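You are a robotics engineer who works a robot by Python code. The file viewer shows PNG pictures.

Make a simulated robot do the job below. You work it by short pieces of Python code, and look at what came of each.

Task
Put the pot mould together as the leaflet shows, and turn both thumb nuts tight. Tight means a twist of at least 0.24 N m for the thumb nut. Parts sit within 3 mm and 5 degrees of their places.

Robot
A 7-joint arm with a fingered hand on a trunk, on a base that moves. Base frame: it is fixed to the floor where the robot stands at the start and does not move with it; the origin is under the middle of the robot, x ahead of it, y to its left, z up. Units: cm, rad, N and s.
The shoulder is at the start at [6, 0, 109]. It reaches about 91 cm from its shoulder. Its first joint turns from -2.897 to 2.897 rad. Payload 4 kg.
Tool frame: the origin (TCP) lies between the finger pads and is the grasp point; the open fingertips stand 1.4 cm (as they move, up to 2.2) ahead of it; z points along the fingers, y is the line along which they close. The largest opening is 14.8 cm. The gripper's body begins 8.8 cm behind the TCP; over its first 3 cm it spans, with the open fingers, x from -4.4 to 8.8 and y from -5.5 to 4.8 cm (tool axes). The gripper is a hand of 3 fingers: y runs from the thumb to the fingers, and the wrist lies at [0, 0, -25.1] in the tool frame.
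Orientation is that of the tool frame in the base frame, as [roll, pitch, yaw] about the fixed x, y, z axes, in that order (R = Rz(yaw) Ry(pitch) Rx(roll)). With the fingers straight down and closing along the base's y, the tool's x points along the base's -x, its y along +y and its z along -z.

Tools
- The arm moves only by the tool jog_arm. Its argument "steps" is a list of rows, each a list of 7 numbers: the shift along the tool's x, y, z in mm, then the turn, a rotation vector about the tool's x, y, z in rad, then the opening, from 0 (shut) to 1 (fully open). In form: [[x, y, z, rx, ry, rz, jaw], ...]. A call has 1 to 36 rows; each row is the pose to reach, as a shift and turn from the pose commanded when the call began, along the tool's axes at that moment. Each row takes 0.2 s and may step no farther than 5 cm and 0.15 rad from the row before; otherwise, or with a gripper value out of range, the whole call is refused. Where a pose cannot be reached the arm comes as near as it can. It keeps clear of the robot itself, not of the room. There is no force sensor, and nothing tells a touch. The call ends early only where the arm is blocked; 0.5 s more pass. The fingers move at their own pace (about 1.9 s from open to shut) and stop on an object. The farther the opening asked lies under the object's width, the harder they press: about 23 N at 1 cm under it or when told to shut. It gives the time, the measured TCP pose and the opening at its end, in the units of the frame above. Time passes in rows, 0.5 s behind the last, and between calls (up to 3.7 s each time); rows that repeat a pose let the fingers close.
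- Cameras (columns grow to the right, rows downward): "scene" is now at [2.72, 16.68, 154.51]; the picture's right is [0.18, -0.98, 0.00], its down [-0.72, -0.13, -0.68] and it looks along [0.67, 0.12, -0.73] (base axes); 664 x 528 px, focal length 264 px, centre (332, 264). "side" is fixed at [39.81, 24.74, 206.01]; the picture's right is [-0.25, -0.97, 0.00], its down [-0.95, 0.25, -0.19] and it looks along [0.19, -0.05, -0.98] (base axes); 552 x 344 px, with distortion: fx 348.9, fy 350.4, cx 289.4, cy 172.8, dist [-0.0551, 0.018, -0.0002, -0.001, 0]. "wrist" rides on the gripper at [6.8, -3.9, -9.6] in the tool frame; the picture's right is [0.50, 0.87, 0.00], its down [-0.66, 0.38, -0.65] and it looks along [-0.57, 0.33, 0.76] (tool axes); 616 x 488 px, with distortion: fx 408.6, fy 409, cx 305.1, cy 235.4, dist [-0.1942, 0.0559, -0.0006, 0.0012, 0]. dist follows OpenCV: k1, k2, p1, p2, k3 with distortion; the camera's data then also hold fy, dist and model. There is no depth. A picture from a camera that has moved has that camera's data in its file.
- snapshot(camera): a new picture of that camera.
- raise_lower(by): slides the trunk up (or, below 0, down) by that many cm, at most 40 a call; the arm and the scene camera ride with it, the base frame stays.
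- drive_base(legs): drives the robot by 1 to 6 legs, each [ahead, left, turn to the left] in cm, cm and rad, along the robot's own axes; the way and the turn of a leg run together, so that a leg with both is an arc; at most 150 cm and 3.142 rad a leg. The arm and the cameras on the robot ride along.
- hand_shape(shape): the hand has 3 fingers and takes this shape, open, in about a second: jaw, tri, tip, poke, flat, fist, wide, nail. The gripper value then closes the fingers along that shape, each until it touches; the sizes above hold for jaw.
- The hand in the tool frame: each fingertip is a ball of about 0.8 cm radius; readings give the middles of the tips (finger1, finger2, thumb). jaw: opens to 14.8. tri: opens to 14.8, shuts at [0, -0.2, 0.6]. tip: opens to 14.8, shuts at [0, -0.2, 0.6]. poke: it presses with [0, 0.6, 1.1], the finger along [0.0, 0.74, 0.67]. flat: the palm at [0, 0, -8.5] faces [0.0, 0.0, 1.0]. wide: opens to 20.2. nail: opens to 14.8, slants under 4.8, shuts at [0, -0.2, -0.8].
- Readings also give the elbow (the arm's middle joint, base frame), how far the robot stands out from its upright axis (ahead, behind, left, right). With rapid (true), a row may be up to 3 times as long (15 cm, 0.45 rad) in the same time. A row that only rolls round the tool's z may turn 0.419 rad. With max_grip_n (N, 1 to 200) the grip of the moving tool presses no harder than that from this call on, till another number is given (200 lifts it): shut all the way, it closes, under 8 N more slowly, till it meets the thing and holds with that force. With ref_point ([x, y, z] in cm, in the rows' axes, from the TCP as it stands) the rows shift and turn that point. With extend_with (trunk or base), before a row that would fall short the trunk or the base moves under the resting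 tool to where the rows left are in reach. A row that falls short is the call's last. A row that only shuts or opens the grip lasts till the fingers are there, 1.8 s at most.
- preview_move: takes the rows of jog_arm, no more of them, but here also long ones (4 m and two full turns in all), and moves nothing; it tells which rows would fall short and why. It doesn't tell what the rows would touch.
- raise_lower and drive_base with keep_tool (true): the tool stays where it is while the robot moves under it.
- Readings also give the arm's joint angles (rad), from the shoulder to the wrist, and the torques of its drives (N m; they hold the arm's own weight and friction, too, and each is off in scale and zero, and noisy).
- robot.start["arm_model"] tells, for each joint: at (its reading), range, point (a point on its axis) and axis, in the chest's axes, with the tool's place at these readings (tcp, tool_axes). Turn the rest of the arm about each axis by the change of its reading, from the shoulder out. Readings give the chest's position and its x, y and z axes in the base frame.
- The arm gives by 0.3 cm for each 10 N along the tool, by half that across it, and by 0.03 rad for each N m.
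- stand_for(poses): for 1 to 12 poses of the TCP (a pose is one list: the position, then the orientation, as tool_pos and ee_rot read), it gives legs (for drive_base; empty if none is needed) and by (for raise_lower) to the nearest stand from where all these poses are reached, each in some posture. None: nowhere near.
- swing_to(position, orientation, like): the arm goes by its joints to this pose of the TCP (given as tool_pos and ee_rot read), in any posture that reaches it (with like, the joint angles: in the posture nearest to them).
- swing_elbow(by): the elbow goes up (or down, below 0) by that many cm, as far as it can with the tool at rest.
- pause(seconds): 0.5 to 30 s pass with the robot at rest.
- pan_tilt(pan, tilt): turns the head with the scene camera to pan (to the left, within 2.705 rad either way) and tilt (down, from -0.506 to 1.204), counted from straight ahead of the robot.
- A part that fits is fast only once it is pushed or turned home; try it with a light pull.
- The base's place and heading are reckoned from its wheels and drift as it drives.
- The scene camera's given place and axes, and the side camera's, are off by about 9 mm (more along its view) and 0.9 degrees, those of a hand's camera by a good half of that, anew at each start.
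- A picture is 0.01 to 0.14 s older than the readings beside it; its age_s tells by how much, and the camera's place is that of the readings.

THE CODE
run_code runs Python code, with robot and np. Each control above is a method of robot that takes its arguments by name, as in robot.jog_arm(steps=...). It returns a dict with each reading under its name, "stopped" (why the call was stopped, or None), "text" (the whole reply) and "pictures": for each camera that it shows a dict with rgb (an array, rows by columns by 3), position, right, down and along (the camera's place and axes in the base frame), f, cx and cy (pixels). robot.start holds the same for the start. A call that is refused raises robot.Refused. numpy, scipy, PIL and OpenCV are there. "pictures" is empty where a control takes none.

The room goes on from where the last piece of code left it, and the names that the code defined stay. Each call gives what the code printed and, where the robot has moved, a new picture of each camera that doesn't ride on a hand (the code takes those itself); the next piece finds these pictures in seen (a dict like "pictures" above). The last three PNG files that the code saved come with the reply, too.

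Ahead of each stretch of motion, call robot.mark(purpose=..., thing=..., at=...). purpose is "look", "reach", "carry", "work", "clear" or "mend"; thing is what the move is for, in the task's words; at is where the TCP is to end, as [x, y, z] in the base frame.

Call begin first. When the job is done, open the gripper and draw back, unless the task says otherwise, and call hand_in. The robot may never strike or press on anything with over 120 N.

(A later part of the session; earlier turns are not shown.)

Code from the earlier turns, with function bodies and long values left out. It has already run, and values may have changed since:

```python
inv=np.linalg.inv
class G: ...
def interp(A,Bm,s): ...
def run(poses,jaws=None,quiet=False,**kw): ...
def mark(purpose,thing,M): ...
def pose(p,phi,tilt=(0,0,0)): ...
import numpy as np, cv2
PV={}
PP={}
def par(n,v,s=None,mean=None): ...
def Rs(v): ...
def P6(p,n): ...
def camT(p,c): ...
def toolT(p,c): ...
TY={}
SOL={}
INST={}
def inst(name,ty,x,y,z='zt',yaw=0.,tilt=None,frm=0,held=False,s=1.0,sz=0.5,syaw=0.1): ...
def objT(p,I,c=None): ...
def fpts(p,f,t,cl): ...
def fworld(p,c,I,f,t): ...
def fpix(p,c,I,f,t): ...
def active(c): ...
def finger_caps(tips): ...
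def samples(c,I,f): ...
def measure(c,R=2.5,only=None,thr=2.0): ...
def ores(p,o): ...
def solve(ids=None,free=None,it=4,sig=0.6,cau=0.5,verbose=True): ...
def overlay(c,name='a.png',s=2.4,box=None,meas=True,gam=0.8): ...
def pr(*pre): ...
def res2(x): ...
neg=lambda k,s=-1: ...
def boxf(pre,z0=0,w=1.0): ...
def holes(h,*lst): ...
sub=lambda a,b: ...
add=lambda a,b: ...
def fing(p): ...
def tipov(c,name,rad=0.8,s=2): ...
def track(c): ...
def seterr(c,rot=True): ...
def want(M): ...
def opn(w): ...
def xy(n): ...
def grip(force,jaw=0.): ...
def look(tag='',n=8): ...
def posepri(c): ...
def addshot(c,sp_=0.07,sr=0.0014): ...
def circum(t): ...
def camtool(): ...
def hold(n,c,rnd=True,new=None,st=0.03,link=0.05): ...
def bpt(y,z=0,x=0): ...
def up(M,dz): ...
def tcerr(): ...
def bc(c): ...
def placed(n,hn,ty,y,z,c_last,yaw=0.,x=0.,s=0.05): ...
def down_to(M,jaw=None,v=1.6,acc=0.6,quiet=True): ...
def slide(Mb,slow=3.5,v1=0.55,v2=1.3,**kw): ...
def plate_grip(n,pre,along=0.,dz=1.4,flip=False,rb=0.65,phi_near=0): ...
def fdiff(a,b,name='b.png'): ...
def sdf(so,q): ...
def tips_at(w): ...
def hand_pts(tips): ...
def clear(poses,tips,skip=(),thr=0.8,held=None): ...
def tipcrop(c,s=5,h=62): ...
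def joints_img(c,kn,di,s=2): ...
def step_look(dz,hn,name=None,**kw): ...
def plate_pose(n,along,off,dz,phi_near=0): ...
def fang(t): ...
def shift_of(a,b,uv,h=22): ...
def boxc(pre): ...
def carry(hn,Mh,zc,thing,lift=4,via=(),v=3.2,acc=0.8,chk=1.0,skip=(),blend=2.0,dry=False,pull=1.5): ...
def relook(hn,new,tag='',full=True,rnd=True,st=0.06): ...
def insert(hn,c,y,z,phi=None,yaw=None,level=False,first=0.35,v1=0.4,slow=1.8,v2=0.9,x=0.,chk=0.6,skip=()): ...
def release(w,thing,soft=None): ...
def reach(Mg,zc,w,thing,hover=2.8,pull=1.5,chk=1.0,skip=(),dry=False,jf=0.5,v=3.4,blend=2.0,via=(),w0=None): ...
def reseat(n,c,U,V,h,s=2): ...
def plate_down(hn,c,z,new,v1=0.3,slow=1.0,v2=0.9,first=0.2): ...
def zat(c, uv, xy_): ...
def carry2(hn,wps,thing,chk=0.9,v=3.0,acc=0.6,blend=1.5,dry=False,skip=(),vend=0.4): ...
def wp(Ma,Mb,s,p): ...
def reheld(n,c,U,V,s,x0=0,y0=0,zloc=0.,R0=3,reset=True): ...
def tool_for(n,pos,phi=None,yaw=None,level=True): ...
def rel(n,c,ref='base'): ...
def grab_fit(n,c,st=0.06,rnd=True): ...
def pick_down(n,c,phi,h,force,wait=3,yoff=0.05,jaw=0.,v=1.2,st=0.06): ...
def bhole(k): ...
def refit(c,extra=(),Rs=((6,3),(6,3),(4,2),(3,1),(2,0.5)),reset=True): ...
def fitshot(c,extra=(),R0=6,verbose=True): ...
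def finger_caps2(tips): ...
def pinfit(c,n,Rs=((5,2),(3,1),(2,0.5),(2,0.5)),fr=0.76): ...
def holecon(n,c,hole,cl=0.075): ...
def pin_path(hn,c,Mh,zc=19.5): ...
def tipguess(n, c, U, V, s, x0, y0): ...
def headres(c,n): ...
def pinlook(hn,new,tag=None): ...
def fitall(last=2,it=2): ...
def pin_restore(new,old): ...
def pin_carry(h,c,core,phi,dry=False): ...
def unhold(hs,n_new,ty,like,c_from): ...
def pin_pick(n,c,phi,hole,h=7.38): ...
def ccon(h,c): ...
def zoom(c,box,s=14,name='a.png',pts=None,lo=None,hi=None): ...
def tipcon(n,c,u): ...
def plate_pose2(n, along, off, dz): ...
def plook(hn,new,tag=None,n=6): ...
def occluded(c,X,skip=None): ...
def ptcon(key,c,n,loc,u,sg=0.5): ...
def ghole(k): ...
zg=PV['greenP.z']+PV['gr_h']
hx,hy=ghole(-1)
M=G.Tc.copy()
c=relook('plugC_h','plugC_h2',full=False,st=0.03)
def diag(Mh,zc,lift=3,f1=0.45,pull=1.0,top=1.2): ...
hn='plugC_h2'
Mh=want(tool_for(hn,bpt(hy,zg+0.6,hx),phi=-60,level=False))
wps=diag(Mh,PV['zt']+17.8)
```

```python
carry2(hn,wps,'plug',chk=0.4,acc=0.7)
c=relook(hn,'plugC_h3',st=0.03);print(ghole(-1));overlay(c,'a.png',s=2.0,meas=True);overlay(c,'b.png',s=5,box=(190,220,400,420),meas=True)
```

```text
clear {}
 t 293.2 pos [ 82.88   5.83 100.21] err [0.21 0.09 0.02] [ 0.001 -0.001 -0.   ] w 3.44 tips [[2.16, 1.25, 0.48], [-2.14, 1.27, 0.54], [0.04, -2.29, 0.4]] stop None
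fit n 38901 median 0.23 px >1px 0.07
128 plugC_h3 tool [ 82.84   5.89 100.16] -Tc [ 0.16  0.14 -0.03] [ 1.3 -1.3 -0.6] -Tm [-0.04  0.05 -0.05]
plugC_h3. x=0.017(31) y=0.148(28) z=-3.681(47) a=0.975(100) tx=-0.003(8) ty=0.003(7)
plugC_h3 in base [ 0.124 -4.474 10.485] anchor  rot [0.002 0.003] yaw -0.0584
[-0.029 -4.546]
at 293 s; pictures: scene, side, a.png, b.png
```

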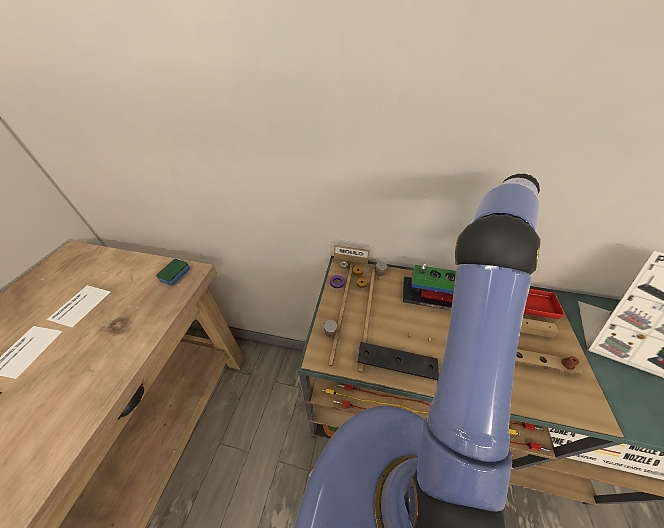

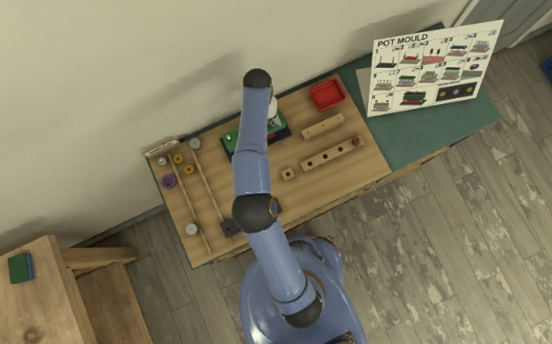

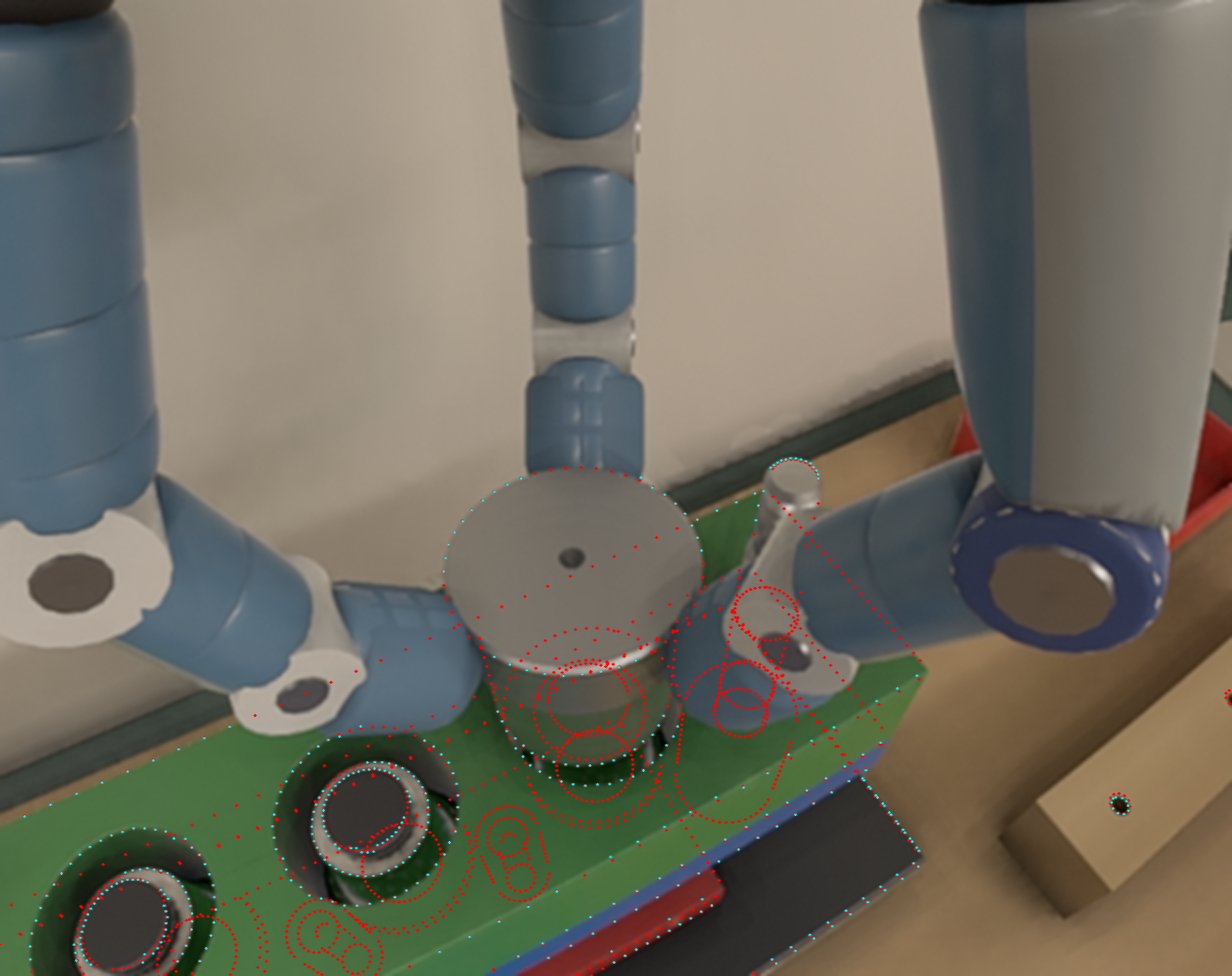

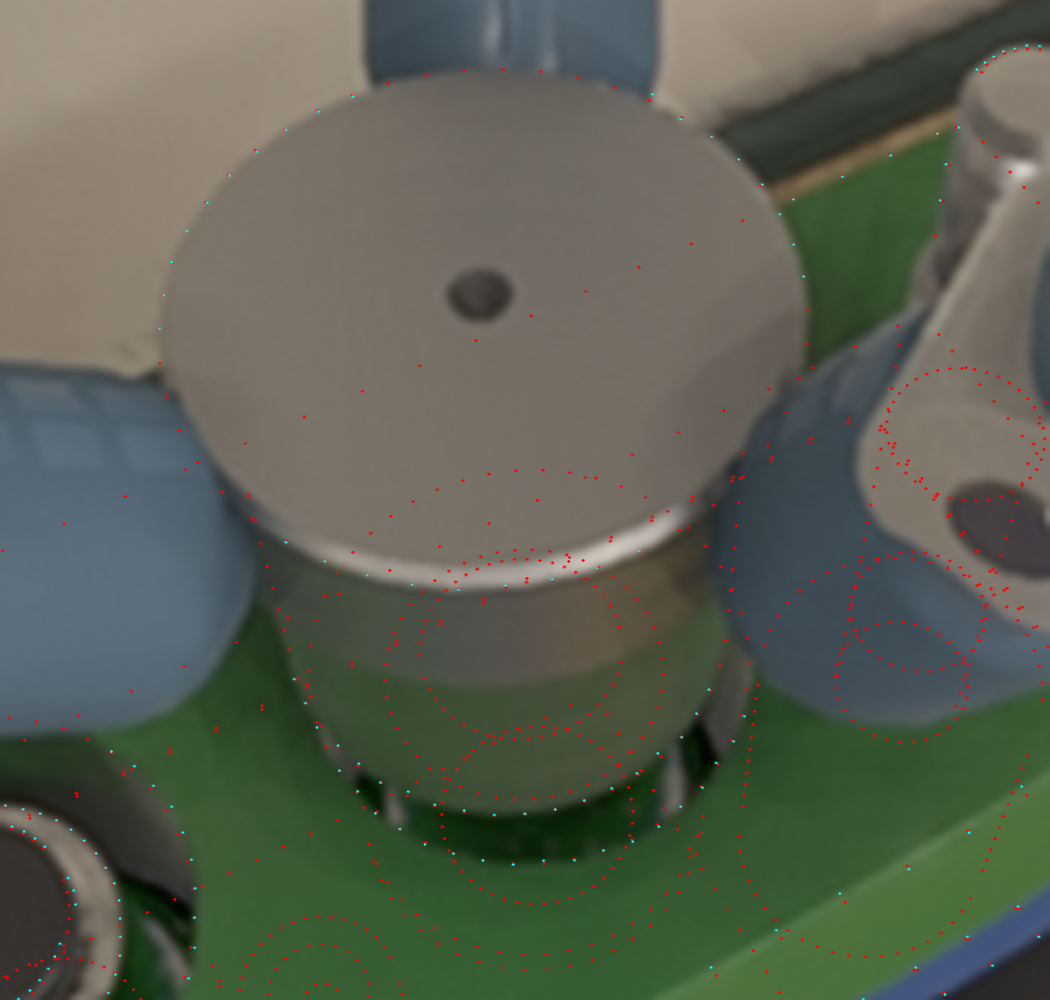

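```python
hn='plugC_h3';hx,hy=ghole(-1);seterr(c)
Mb=want(tool_for(hn,bpt(hy,zg+0.15,hx),phi=-60,level=False));Ma=Mb.copy();Ma[2,3]=G.Tc[2,3]-0.18
run([Ma,Mb]);c=relook(hn,'plugC_h4',full=False,st=0.02);print(hx,hy)
```

```text
t 294.0 pos [82.65  5.72 99.79] err [ 0.12  0.04 -0.04] [ 0.002 -0.003 -0.001] w 3.38 tips [[2.13, 1.22, 0.41], [-2.02, 1.26, 0.65], [0.04, -2.29, 0.4]] stop None
129 plugC_h4 tool [82.7   5.79 99.79] -Tc [ 0.17  0.1  -0.03] [ 2.6 -2.5 -1.2] -Tm [0.05 0.07 0.  ]
plugC_h4. x=0.021(30) y=0.110(30) z=-3.672(38) a=1.022(95) tx=-0.011(8) ty=-0.007(7)
plugC_h4 in base [-0.048 -4.599 10.123] anchor  rot [-0.011  0.004] yaw -0.0121
-0.029006787932306915 -4.545950164141017
at 294 s; pictures: scene, side
```

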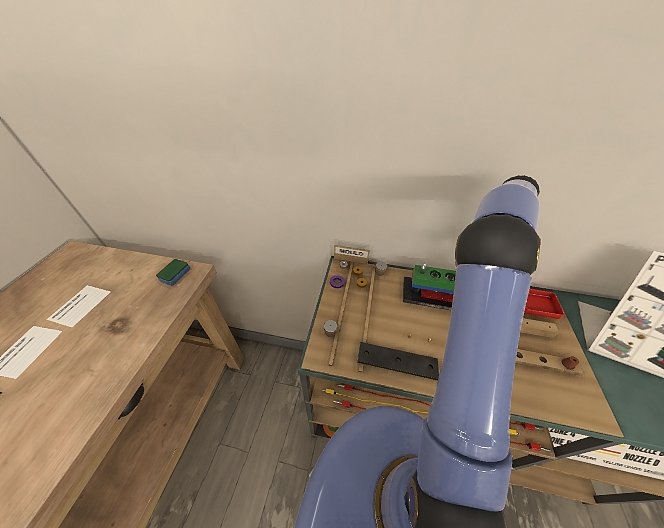

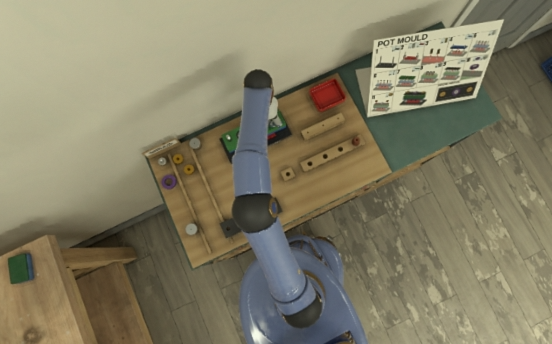

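```python
M=G.Tc.copy();M[0,3]+=0.01;M[1,3]+=0.035
run([up(M,-0.15),up(M,-0.35),up(M,-0.55),up(M,-0.75)]);c=relook('plugC_h4','plugC_h5',full=False,st=0.03);print(G.last['joint torques']);overlay(c,'b.png',s=5,box=(190,220,400,420),meas=False)
```

```text
t 295.1 pos [82.54  5.74 99.13] err [-0.    0.03  0.05] [ 0.002 -0.003 -0.001] w 3.38 tips [[2.1, 1.22, 0.6], [-2.02, 1.26, 0.65], [0.04, -2.29, 0.4]] stop None
130 plugC_h5 tool [82.62  5.84 99.13] -Tc [0.08 0.12 0.06] [ 2.5 -2.2 -0.9] -Tm [0.08 0.1  0.  ]
plugC_h5. x=-0.039(65) y=0.062(48) z=-3.648(45) a=1.022(100) tx=-0.021(12) ty=0.003(12)
plugC_h5 in base [-0.204 -4.522  9.485] anchor  rot [-0.007  0.019] yaw -0.0115
[-0.26, -13.18, -2.41, -9.21, -0.09, -0.03, -0.07]
at 295 s; pictures: scene, side, b.png
```

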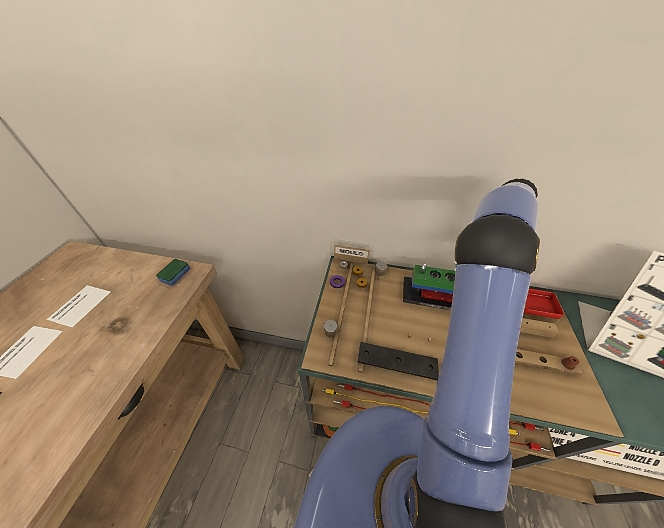

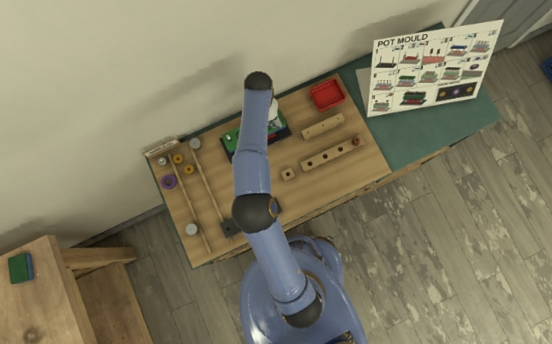

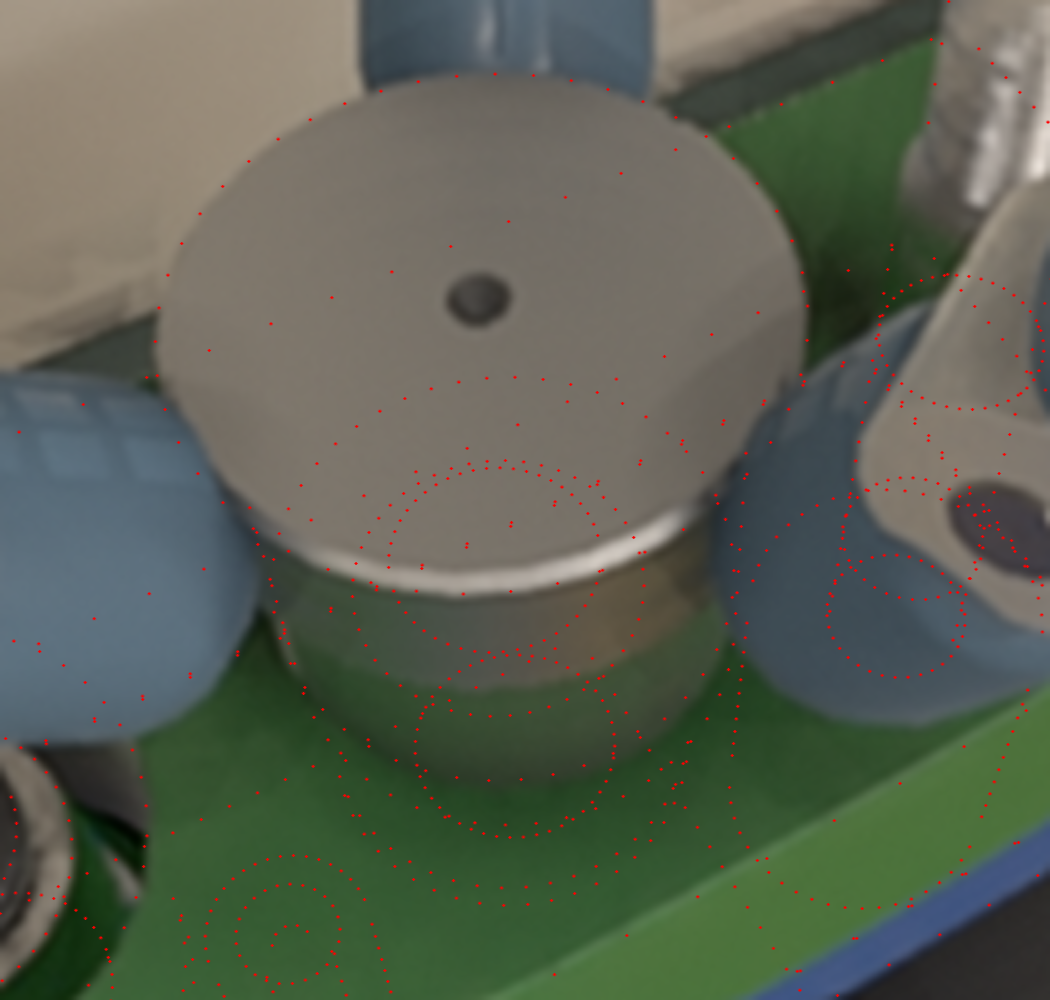

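```python
M=G.Tc.copy();M[0,3]+=0.04
run([up(M,-0.35),up(M,-0.8),up(M,-1.2),up(M,-1.55)]);pin_restore('plugC_h5','plugC_h3')
c=look('plugC down');c['skip']={'plugC_h5'};fitshot(c);track(c);rel('plugC_h5',c);print(G.last['joint torques']);overlay(c,'b.png',s=5,box=(190,220,400,420),meas=False)
clear([G.Tc,up(G.Tc,4)],tips_at(5.0),thr=1.0)
```

```text
t 296.3 pos [82.78  5.75 97.48] err [ 0.2   0.04 -0.05] [ 0.002 -0.003 -0.001] w 3.38 tips [[2.09, 1.23, 0.51], [-2.02, 1.26, 0.65], [0.04, -2.29, 0.4]] stop None
131 plugC down tool [82.73  5.84 97.53] -Tc [0.15 0.12 0.  ] [ 1.7 -2.3 -1. ] -Tm [-0.04  0.08  0.05]
plugC_h5 in base [ 0.013 -4.527  7.847] anchor  rot [0.001 0.003] yaw -0.0116
[-0.15, -13.38, -2.53, -8.53, -0.09, -0.19, -0.09]
clear {'f1tip-coreM': '0.57@0%', 'f1tip-pinM': '0.38@0%', 'f1tip-greenP': '0.16@0%', 'f1-pinM': '0.80@0%', 'f1-greenP': '0.74@0%', 'f2tip-greenP': '0.16@0%', 'f2-greenP': '0.74@0%', 'thtip-greenP': '0.21@0%', 'th-greenP': '0.84@0%'}
at 296 s; pictures: scene, side, b.png
```

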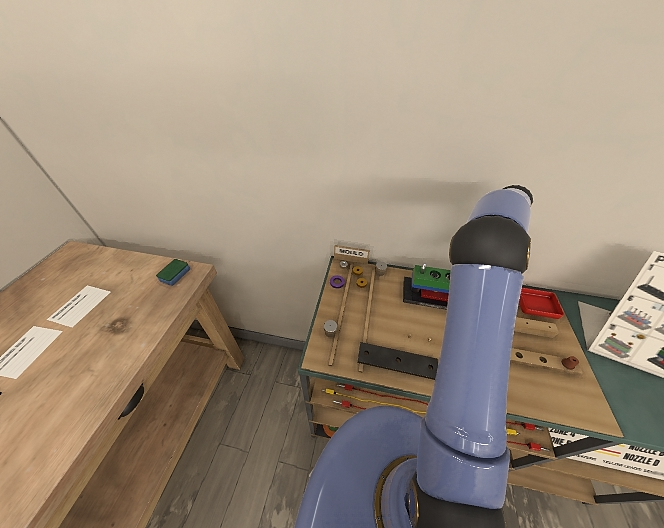

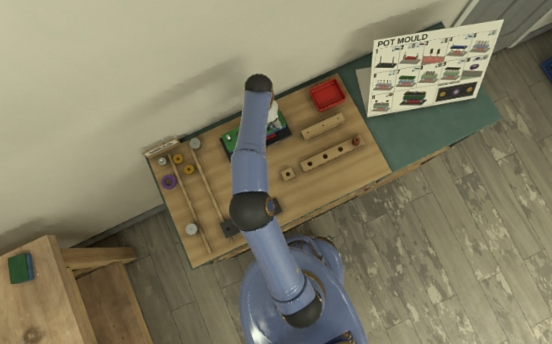

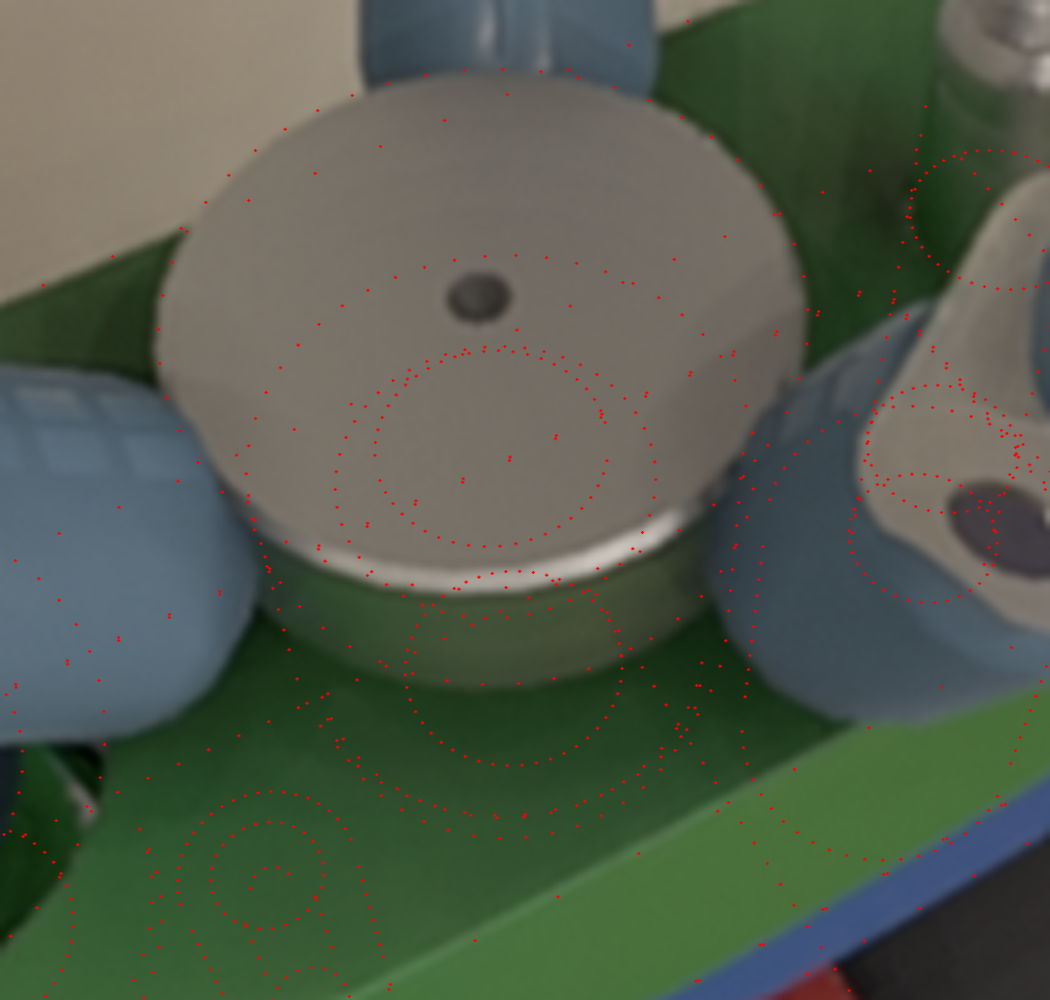

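```python
release(5.0,'plug')
TY['plugP']=[('c',0,0,'pl_h','pl_r','all',0.8),('c',0,0,'pl_h','pl_rg','all',0.8)];par('pl_rg',0.19,0.05);SOL['plugP']=SOL['plug']
def place_plug(n,hn,k,c):
    hx,hy=ghole(k);I=placed(n,hn,'plugP',hy,7.45,c,x=hx,s=0.03);PP[n+'.z']=(7.45,0.5)
    c=look(n+' released');c['skip']={n};fitshot(c,R0=4);c['skip']=set();fitshot(c,[n],R0=6);pr(n+'.');print('top',PV[n+'.z']+PV['pl_h']);track(c);overlay(c,'a.png',s=3.5,box=(130,190,480,450),meas=True);return c
c=place_plug('plugR','plugC_h5',-1,c)
tcerr();Mg=want(pose([*xy('plugB'),PV['zt']+3.62],-120))
reach(Mg,PV['zt']+17,5.0,'plug',hover=3.0,jf=0,chk=0.9,dry=True)
```

```text
plugR. x=-0.004(17) y=-4.541(10) z=7.464(27) a=-0.000(5)
top 11.13439738349064
132 plugR released tool [82.64  5.81 97.47] -Tc [ 0.06  0.1  -0.06] [ 2.1 -2.9 -0.5] -Tm [0.06 0.04 0.03]
clear {'f1tip-coreM': '0.57@0%', 'f1tip-pinM': '0.38@0%', 'f1tip-greenP': '0.16@0%', 'f1tip-plugR': '0.43@0%', 'f1tip-plugR1': '0.75@0%', 'f1-pinM': '0.80@0%', 'f1-greenP': '0.74@0%', 'f1-plugR': '0.66@0%', 'f2tip-greenP': '0.16@0%', 'f2tip-plugR': '0.45@0%', 'f2tip-plugR1': '0.76@0%', 'f2-greenP': '0.74@0%', 'f2-plugR': '0.67@0%', 'thtip-greenP': '0.21@0%', 'th-greenP': '0.84@0%'}
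clear {'f1tip-plugB': '0.53@98%', 'f1tip-plugB1': '0.84@98%', 'f1tip-plugR': '0.56@0%', 'f1tip-plugR1': '0.85@0%', 'f1-plugB': '0.66@99%', 'f2tip-plugB': '0.67@98%', 'f2tip-plugR': '0.57@0%', 'f2tip-plugR1': '0.86@0%', 'f2-plugB': '0.79@99%', 'thtip-plugB': '0.58@98%', 'thtip-plugB1': '0.89@98%', 'th-plugB': '0.71@99%'}
at 298 s; pictures: scene, side, a.png
```

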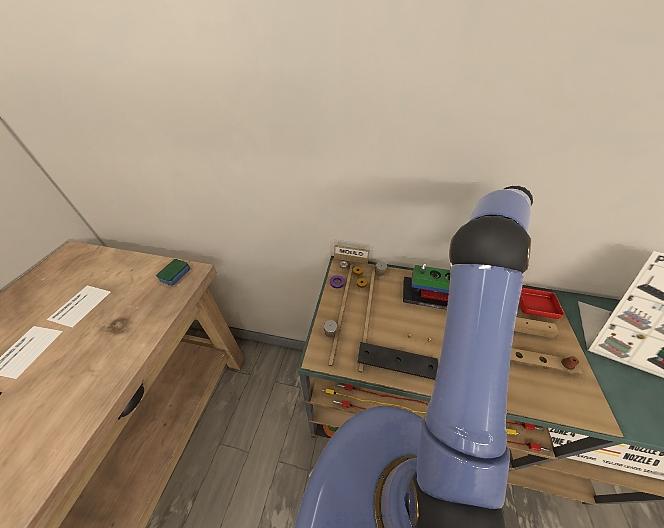

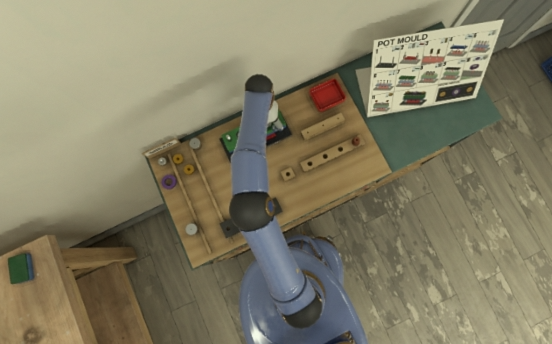

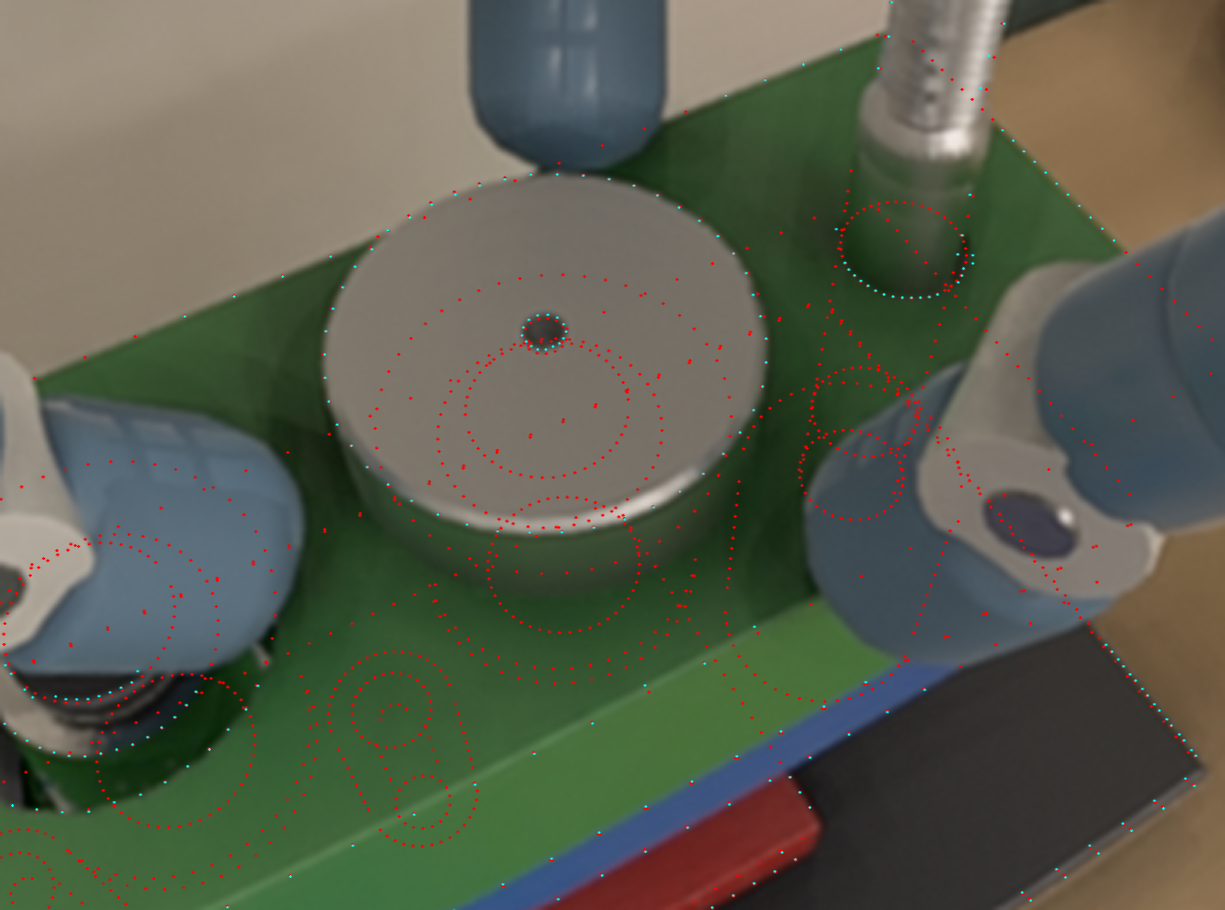

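```python
reach(Mg,PV['zt']+17,5.0,'plug',hover=3.0,jf=0,chk=0.1)
c=look('plugB hover');fitshot(c,['plugB']);fitall(1,2);pr('plugB.','pl_');track(c);overlay(c,'a.png',s=2.0,meas=True)
```

```text
clear {}
clear {}
 t 302.0 pos [63.21 43.3  92.66] err [0.19 0.17 0.08] [ 0.    -0.003 -0.001] w 5.03 tips [[2.85, 1.58, 0.63], [-2.86, 1.66, 0.57], [0.06, -3.36, 0.57]] stop None
fit n 40923 median 0.24 px >1px 0.08
plugB. x=63.094(17) y=43.269(19) a=-0.045(61)
pl_ r=1.904(4) h=3.668(9) hh=1.001(300) rb=1.590(11) rg=0.191(12)
133 plugB hover tool [63.15 43.24 92.56] -Tc [ 0.13  0.11 -0.02] [-0.9 -2.8  1.4] -Tm [-0.06 -0.06 -0.1 ]
at 302 s; pictures: scene, side, a.png
```

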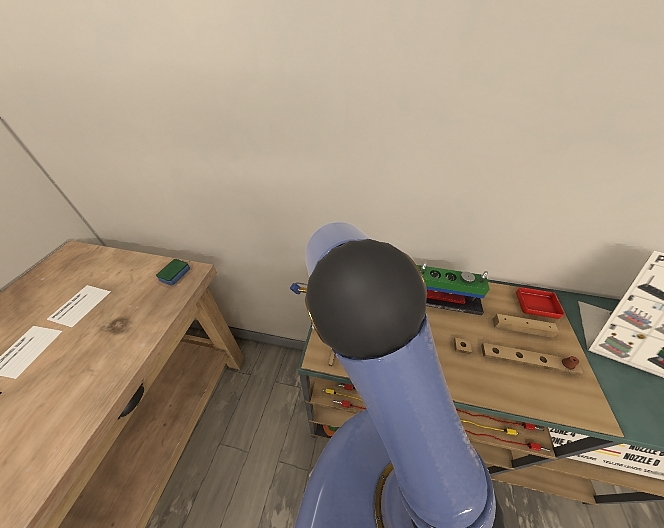

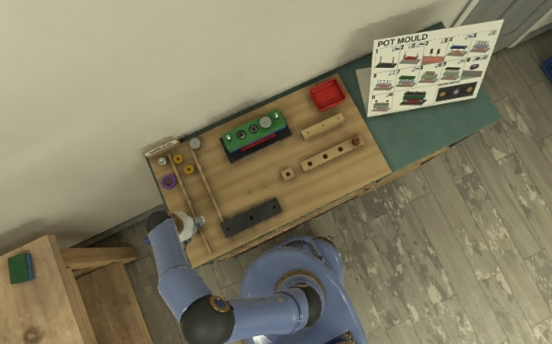

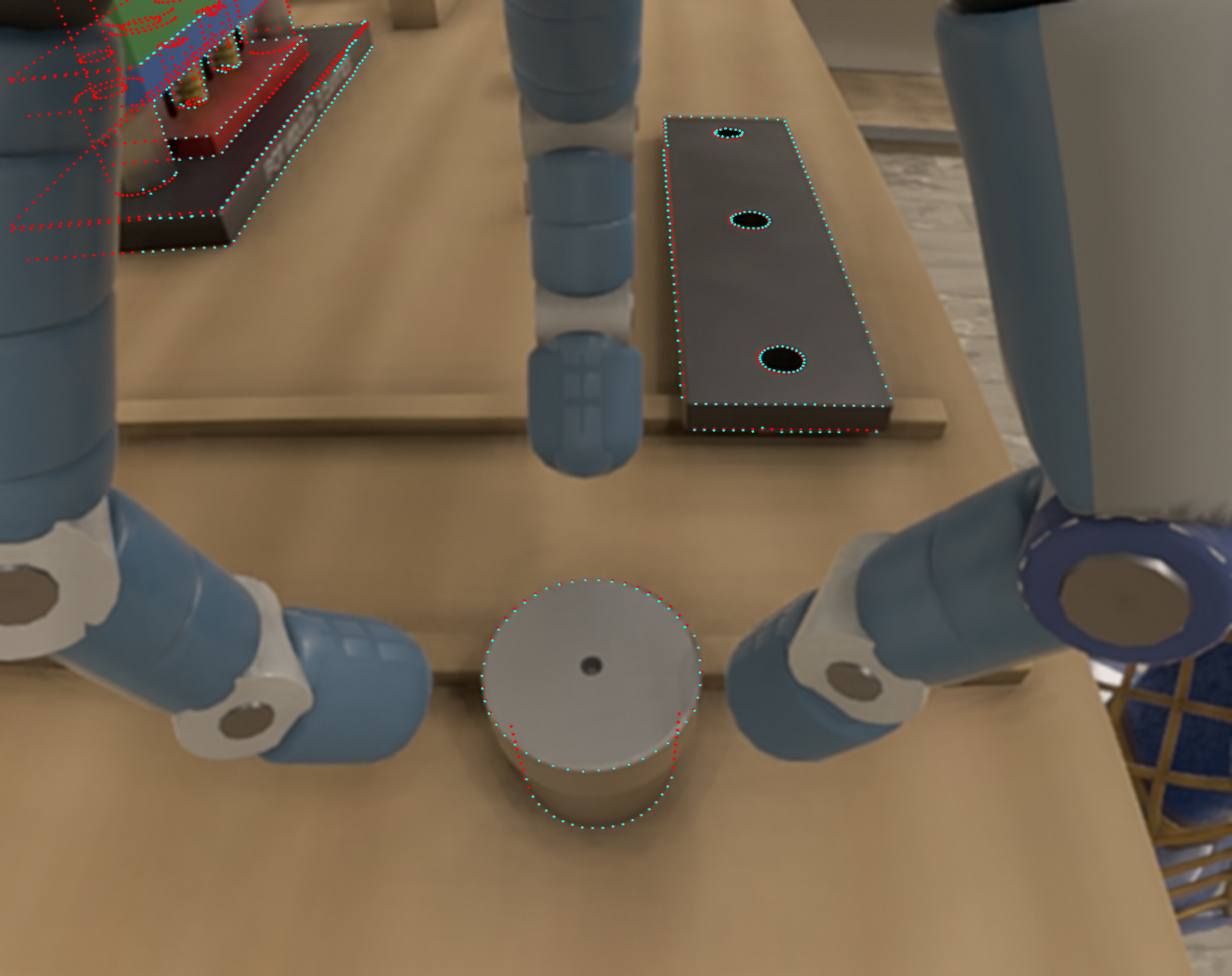

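```python
print(G.last['elbow'],G.last['joint angles'])
c=pick_down('plugB',c,-120,3.58,14,wait=5,st=0.03);track(c);overlay(c,'a.png',s=3.5,box=(150,200,450,440),meas=True)
hx,hy=ghole(1);tcerr();G.e=G.e+[0.06,0.05,-0.04];hn='plugB_h'
Mh=want(tool_for(hn,bpt(hy,zg+0.5,hx),phi=-120,level=False))
A=G.Tc.copy();M1=interp(A,Mh,0.45);M1[2,3]=PV['zt']+15;Mv=Mh.copy();Mv[:3,3]+=[-4.5,1.5,3.8];M2=Mh.copy();M2[:3,3]+=[-0.6,0,3.4]
wps=[up(A,4),M1,Mv,M2,up(Mh,1.2),Mh]
carry2(hn,wps,'plug',chk=1.2,dry=True,acc=0.6)
```

```text
[29.72, 42.97, 137.37] [-1.133, 0.482, -0.674, 1.988, 0.408, 0.806, 0.752]
 t 305.8 pos [62.97 43.36 89.57] err [ 0.05  0.18 -0.03] [ 0.    -0.003 -0.001] w 3.5 tips [[2.15, 1.21, 0.55], [-1.95, 1.19, 0.57], [-0.04, -2.48, 0.43]] stop None
plugB_h. x=-0.097(43) y=-0.010(35) z=-3.538(39) a=1.978(63) tx=0.000(9) ty=0.006(10)
134 plugB grip tool [63.01 43.36 89.56] -Tc [ 0.09  0.18 -0.04] [-0.6 -2.8  0.6] -Tm [ 0.05 -0.   -0.01]
clear {'HELD-coreL': '0.96@99%', 'HELD-pinL': '0.87@99%', 'HELD-greenP': '0.50@99%'}
at 306 s; pictures: scene, side, a.png
```

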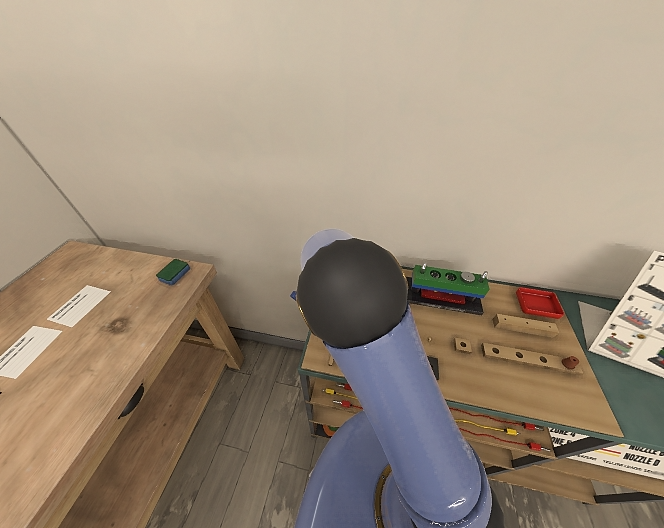

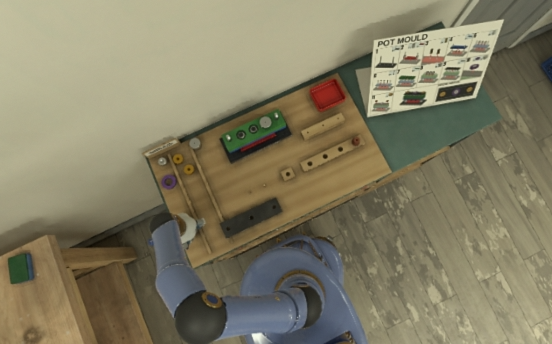

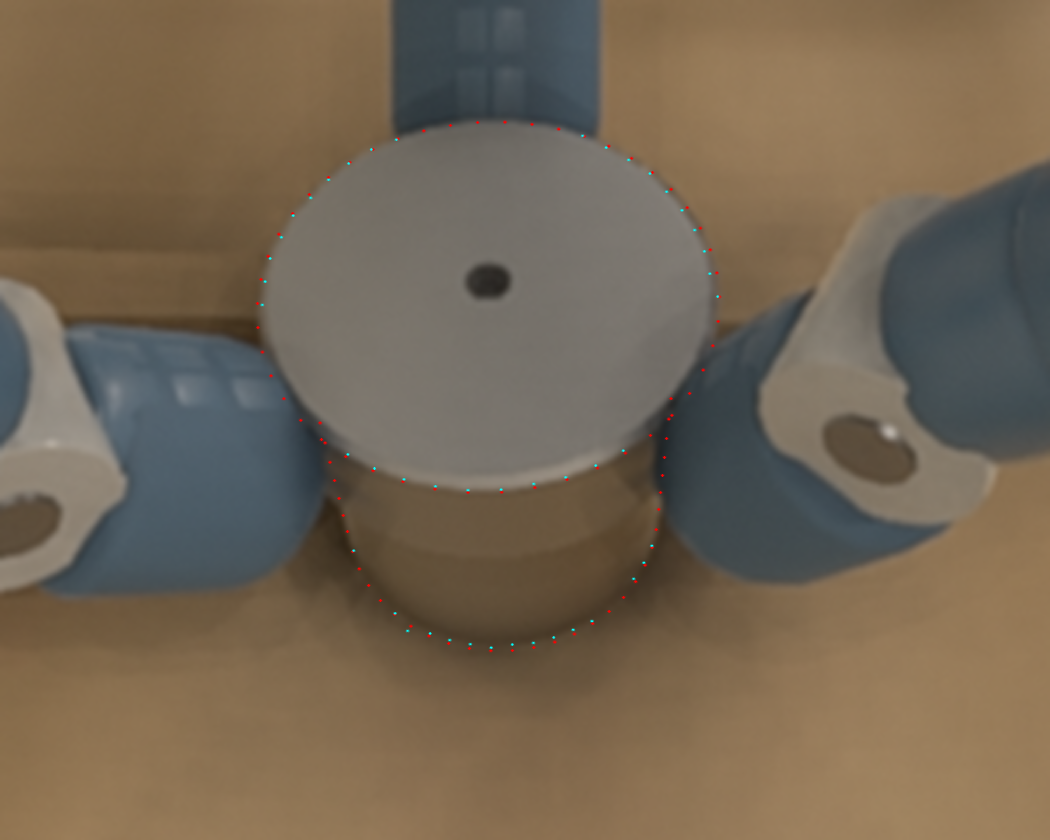

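```python
carry2(hn,wps,'plug',chk=0.3,acc=0.6)
c=relook(hn,'plugB_h2',st=0.02);print(ghole(1));overlay(c,'a.png',s=2.0,meas=True);overlay(c,'b.png',s=5,box=(190,220,400,420),meas=True)
```

```text
clear {}
 t 310.1 pos [ 82.89  14.79 100.06] err [0.07 0.13 0.05] [ 0.    -0.003 -0.001] w 3.48 tips [[2.15, 1.21, 0.55], [-1.96, 1.18, 0.56], [-0.04, -2.48, 0.43]] stop None
fit n 41516 median 0.24 px >1px 0.08
135 plugB_h2 tool [ 82.82  14.82 100.06] -Tc [0.   0.16 0.05] [-1.1 -2.2  1.8] -Tm [-0.06  0.03 -0.  ]
plugB_h2. x=-0.096(34) y=-0.011(31) z=-3.505(55) a=2.041(81) tx=0.004(8) ty=0.005(7)
plugB_h2 in base [-0.116  4.485 10.557] anchor  rot [ 0.002 -0.008] yaw -0.037
[-0.033  4.453]
at 310 s; pictures: scene, side, a.png, b.png
```

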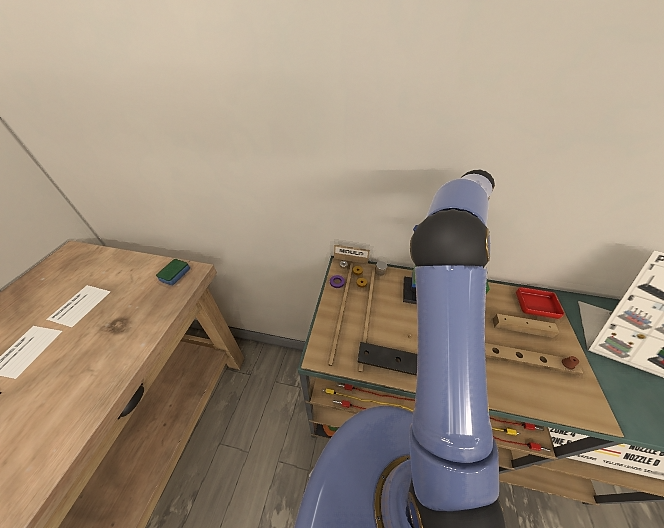

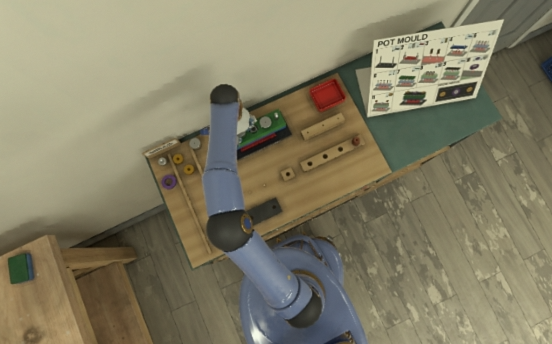

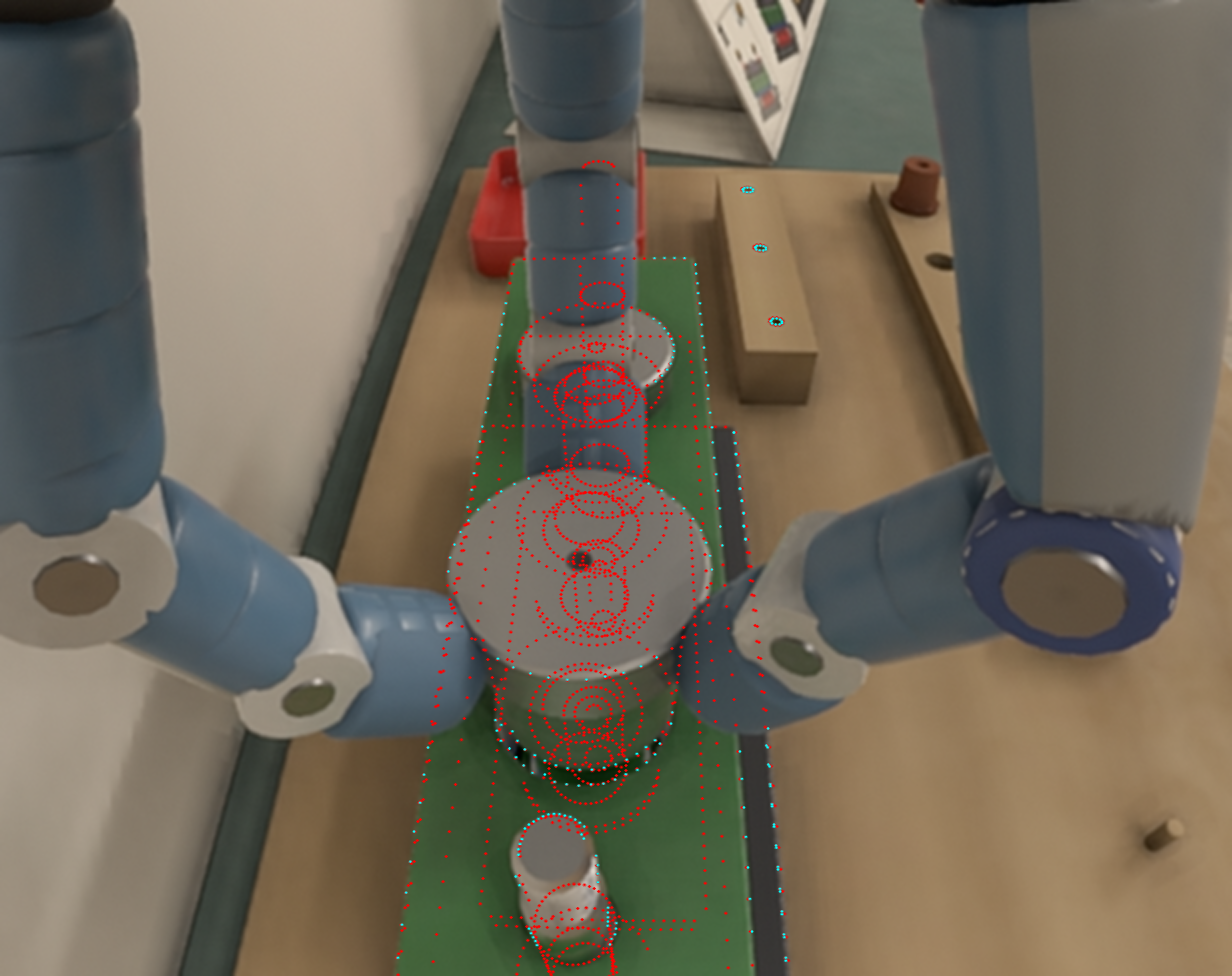

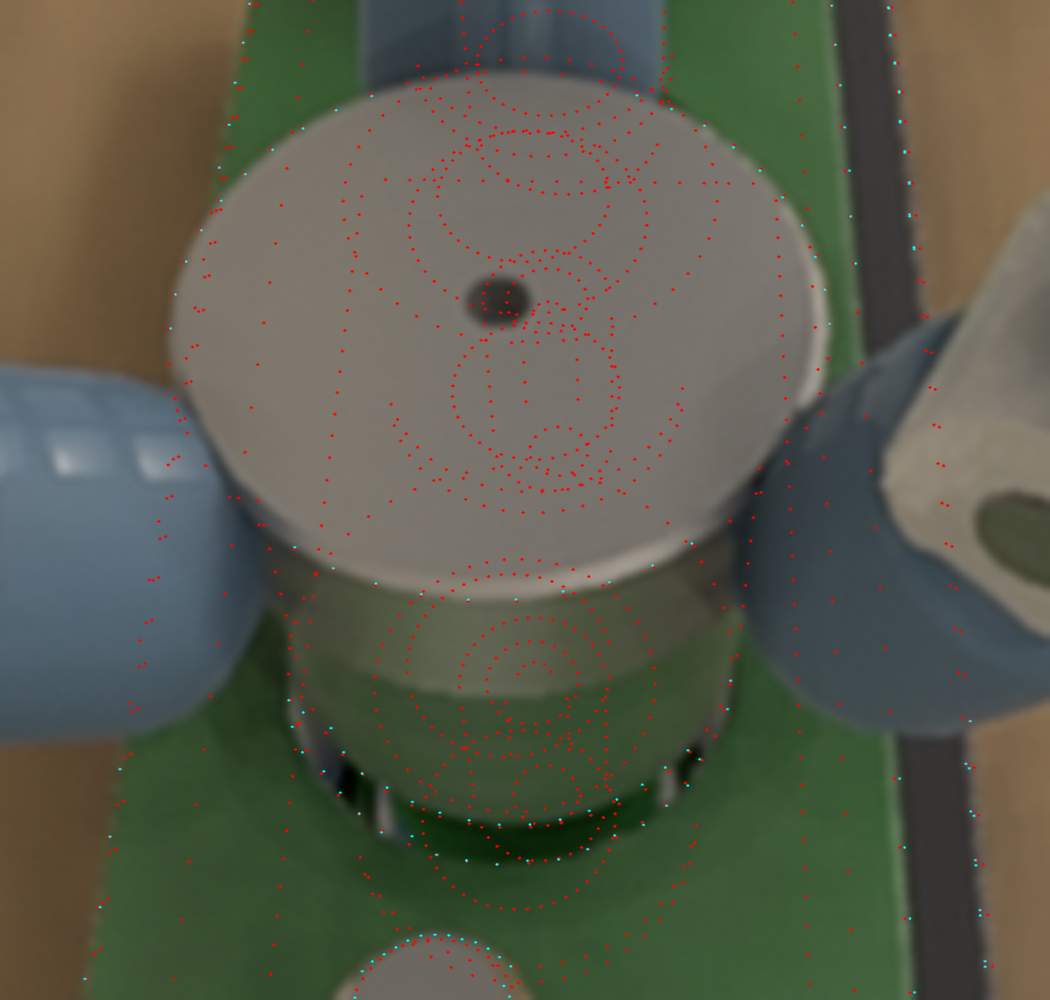

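```python
hn='plugB_h2';hx,hy=ghole(1);seterr(c)
Mb=want(tool_for(hn,bpt(hy,zg-0.5,hx),phi=-120,level=False));z0=G.Tc[2,3];L=z0-Mb[2,3]
run([up(Mb,L-s) for s in np.array([0.2,0.38,0.56,0.75,0.92,1.1])*L/1.1])
c=look('plugB in');c['skip']={hn};fitshot(c,R0=4);track(c);rel(hn,c);print(G.last['joint torques']);overlay(c,'b.png',s=5,box=(190,220,400,420),meas=False)
```

```text
t 311.6 pos [82.88 14.69 98.82] err [-0.03  0.06 -0.1 ] [-0.001 -0.005  0.001] w 3.48 tips [[2.15, 1.21, 0.55], [-1.96, 1.18, 0.56], [-0.04, -2.48, 0.43]] stop None
136 plugB in tool [82.96 14.78 98.93] -Tc [0.05 0.15 0.01] [-2.3 -4.   3.6] -Tm [0.08 0.09 0.11]
plugB_h2 in base [0.019 4.443 9.424] anchor  rot [ 0.002 -0.008] yaw -0.037
[-0.36, -12.73, -3.13, -8.32, -0.06, -0.14, -0.07]
at 312 s; pictures: scene, side, b.png
```

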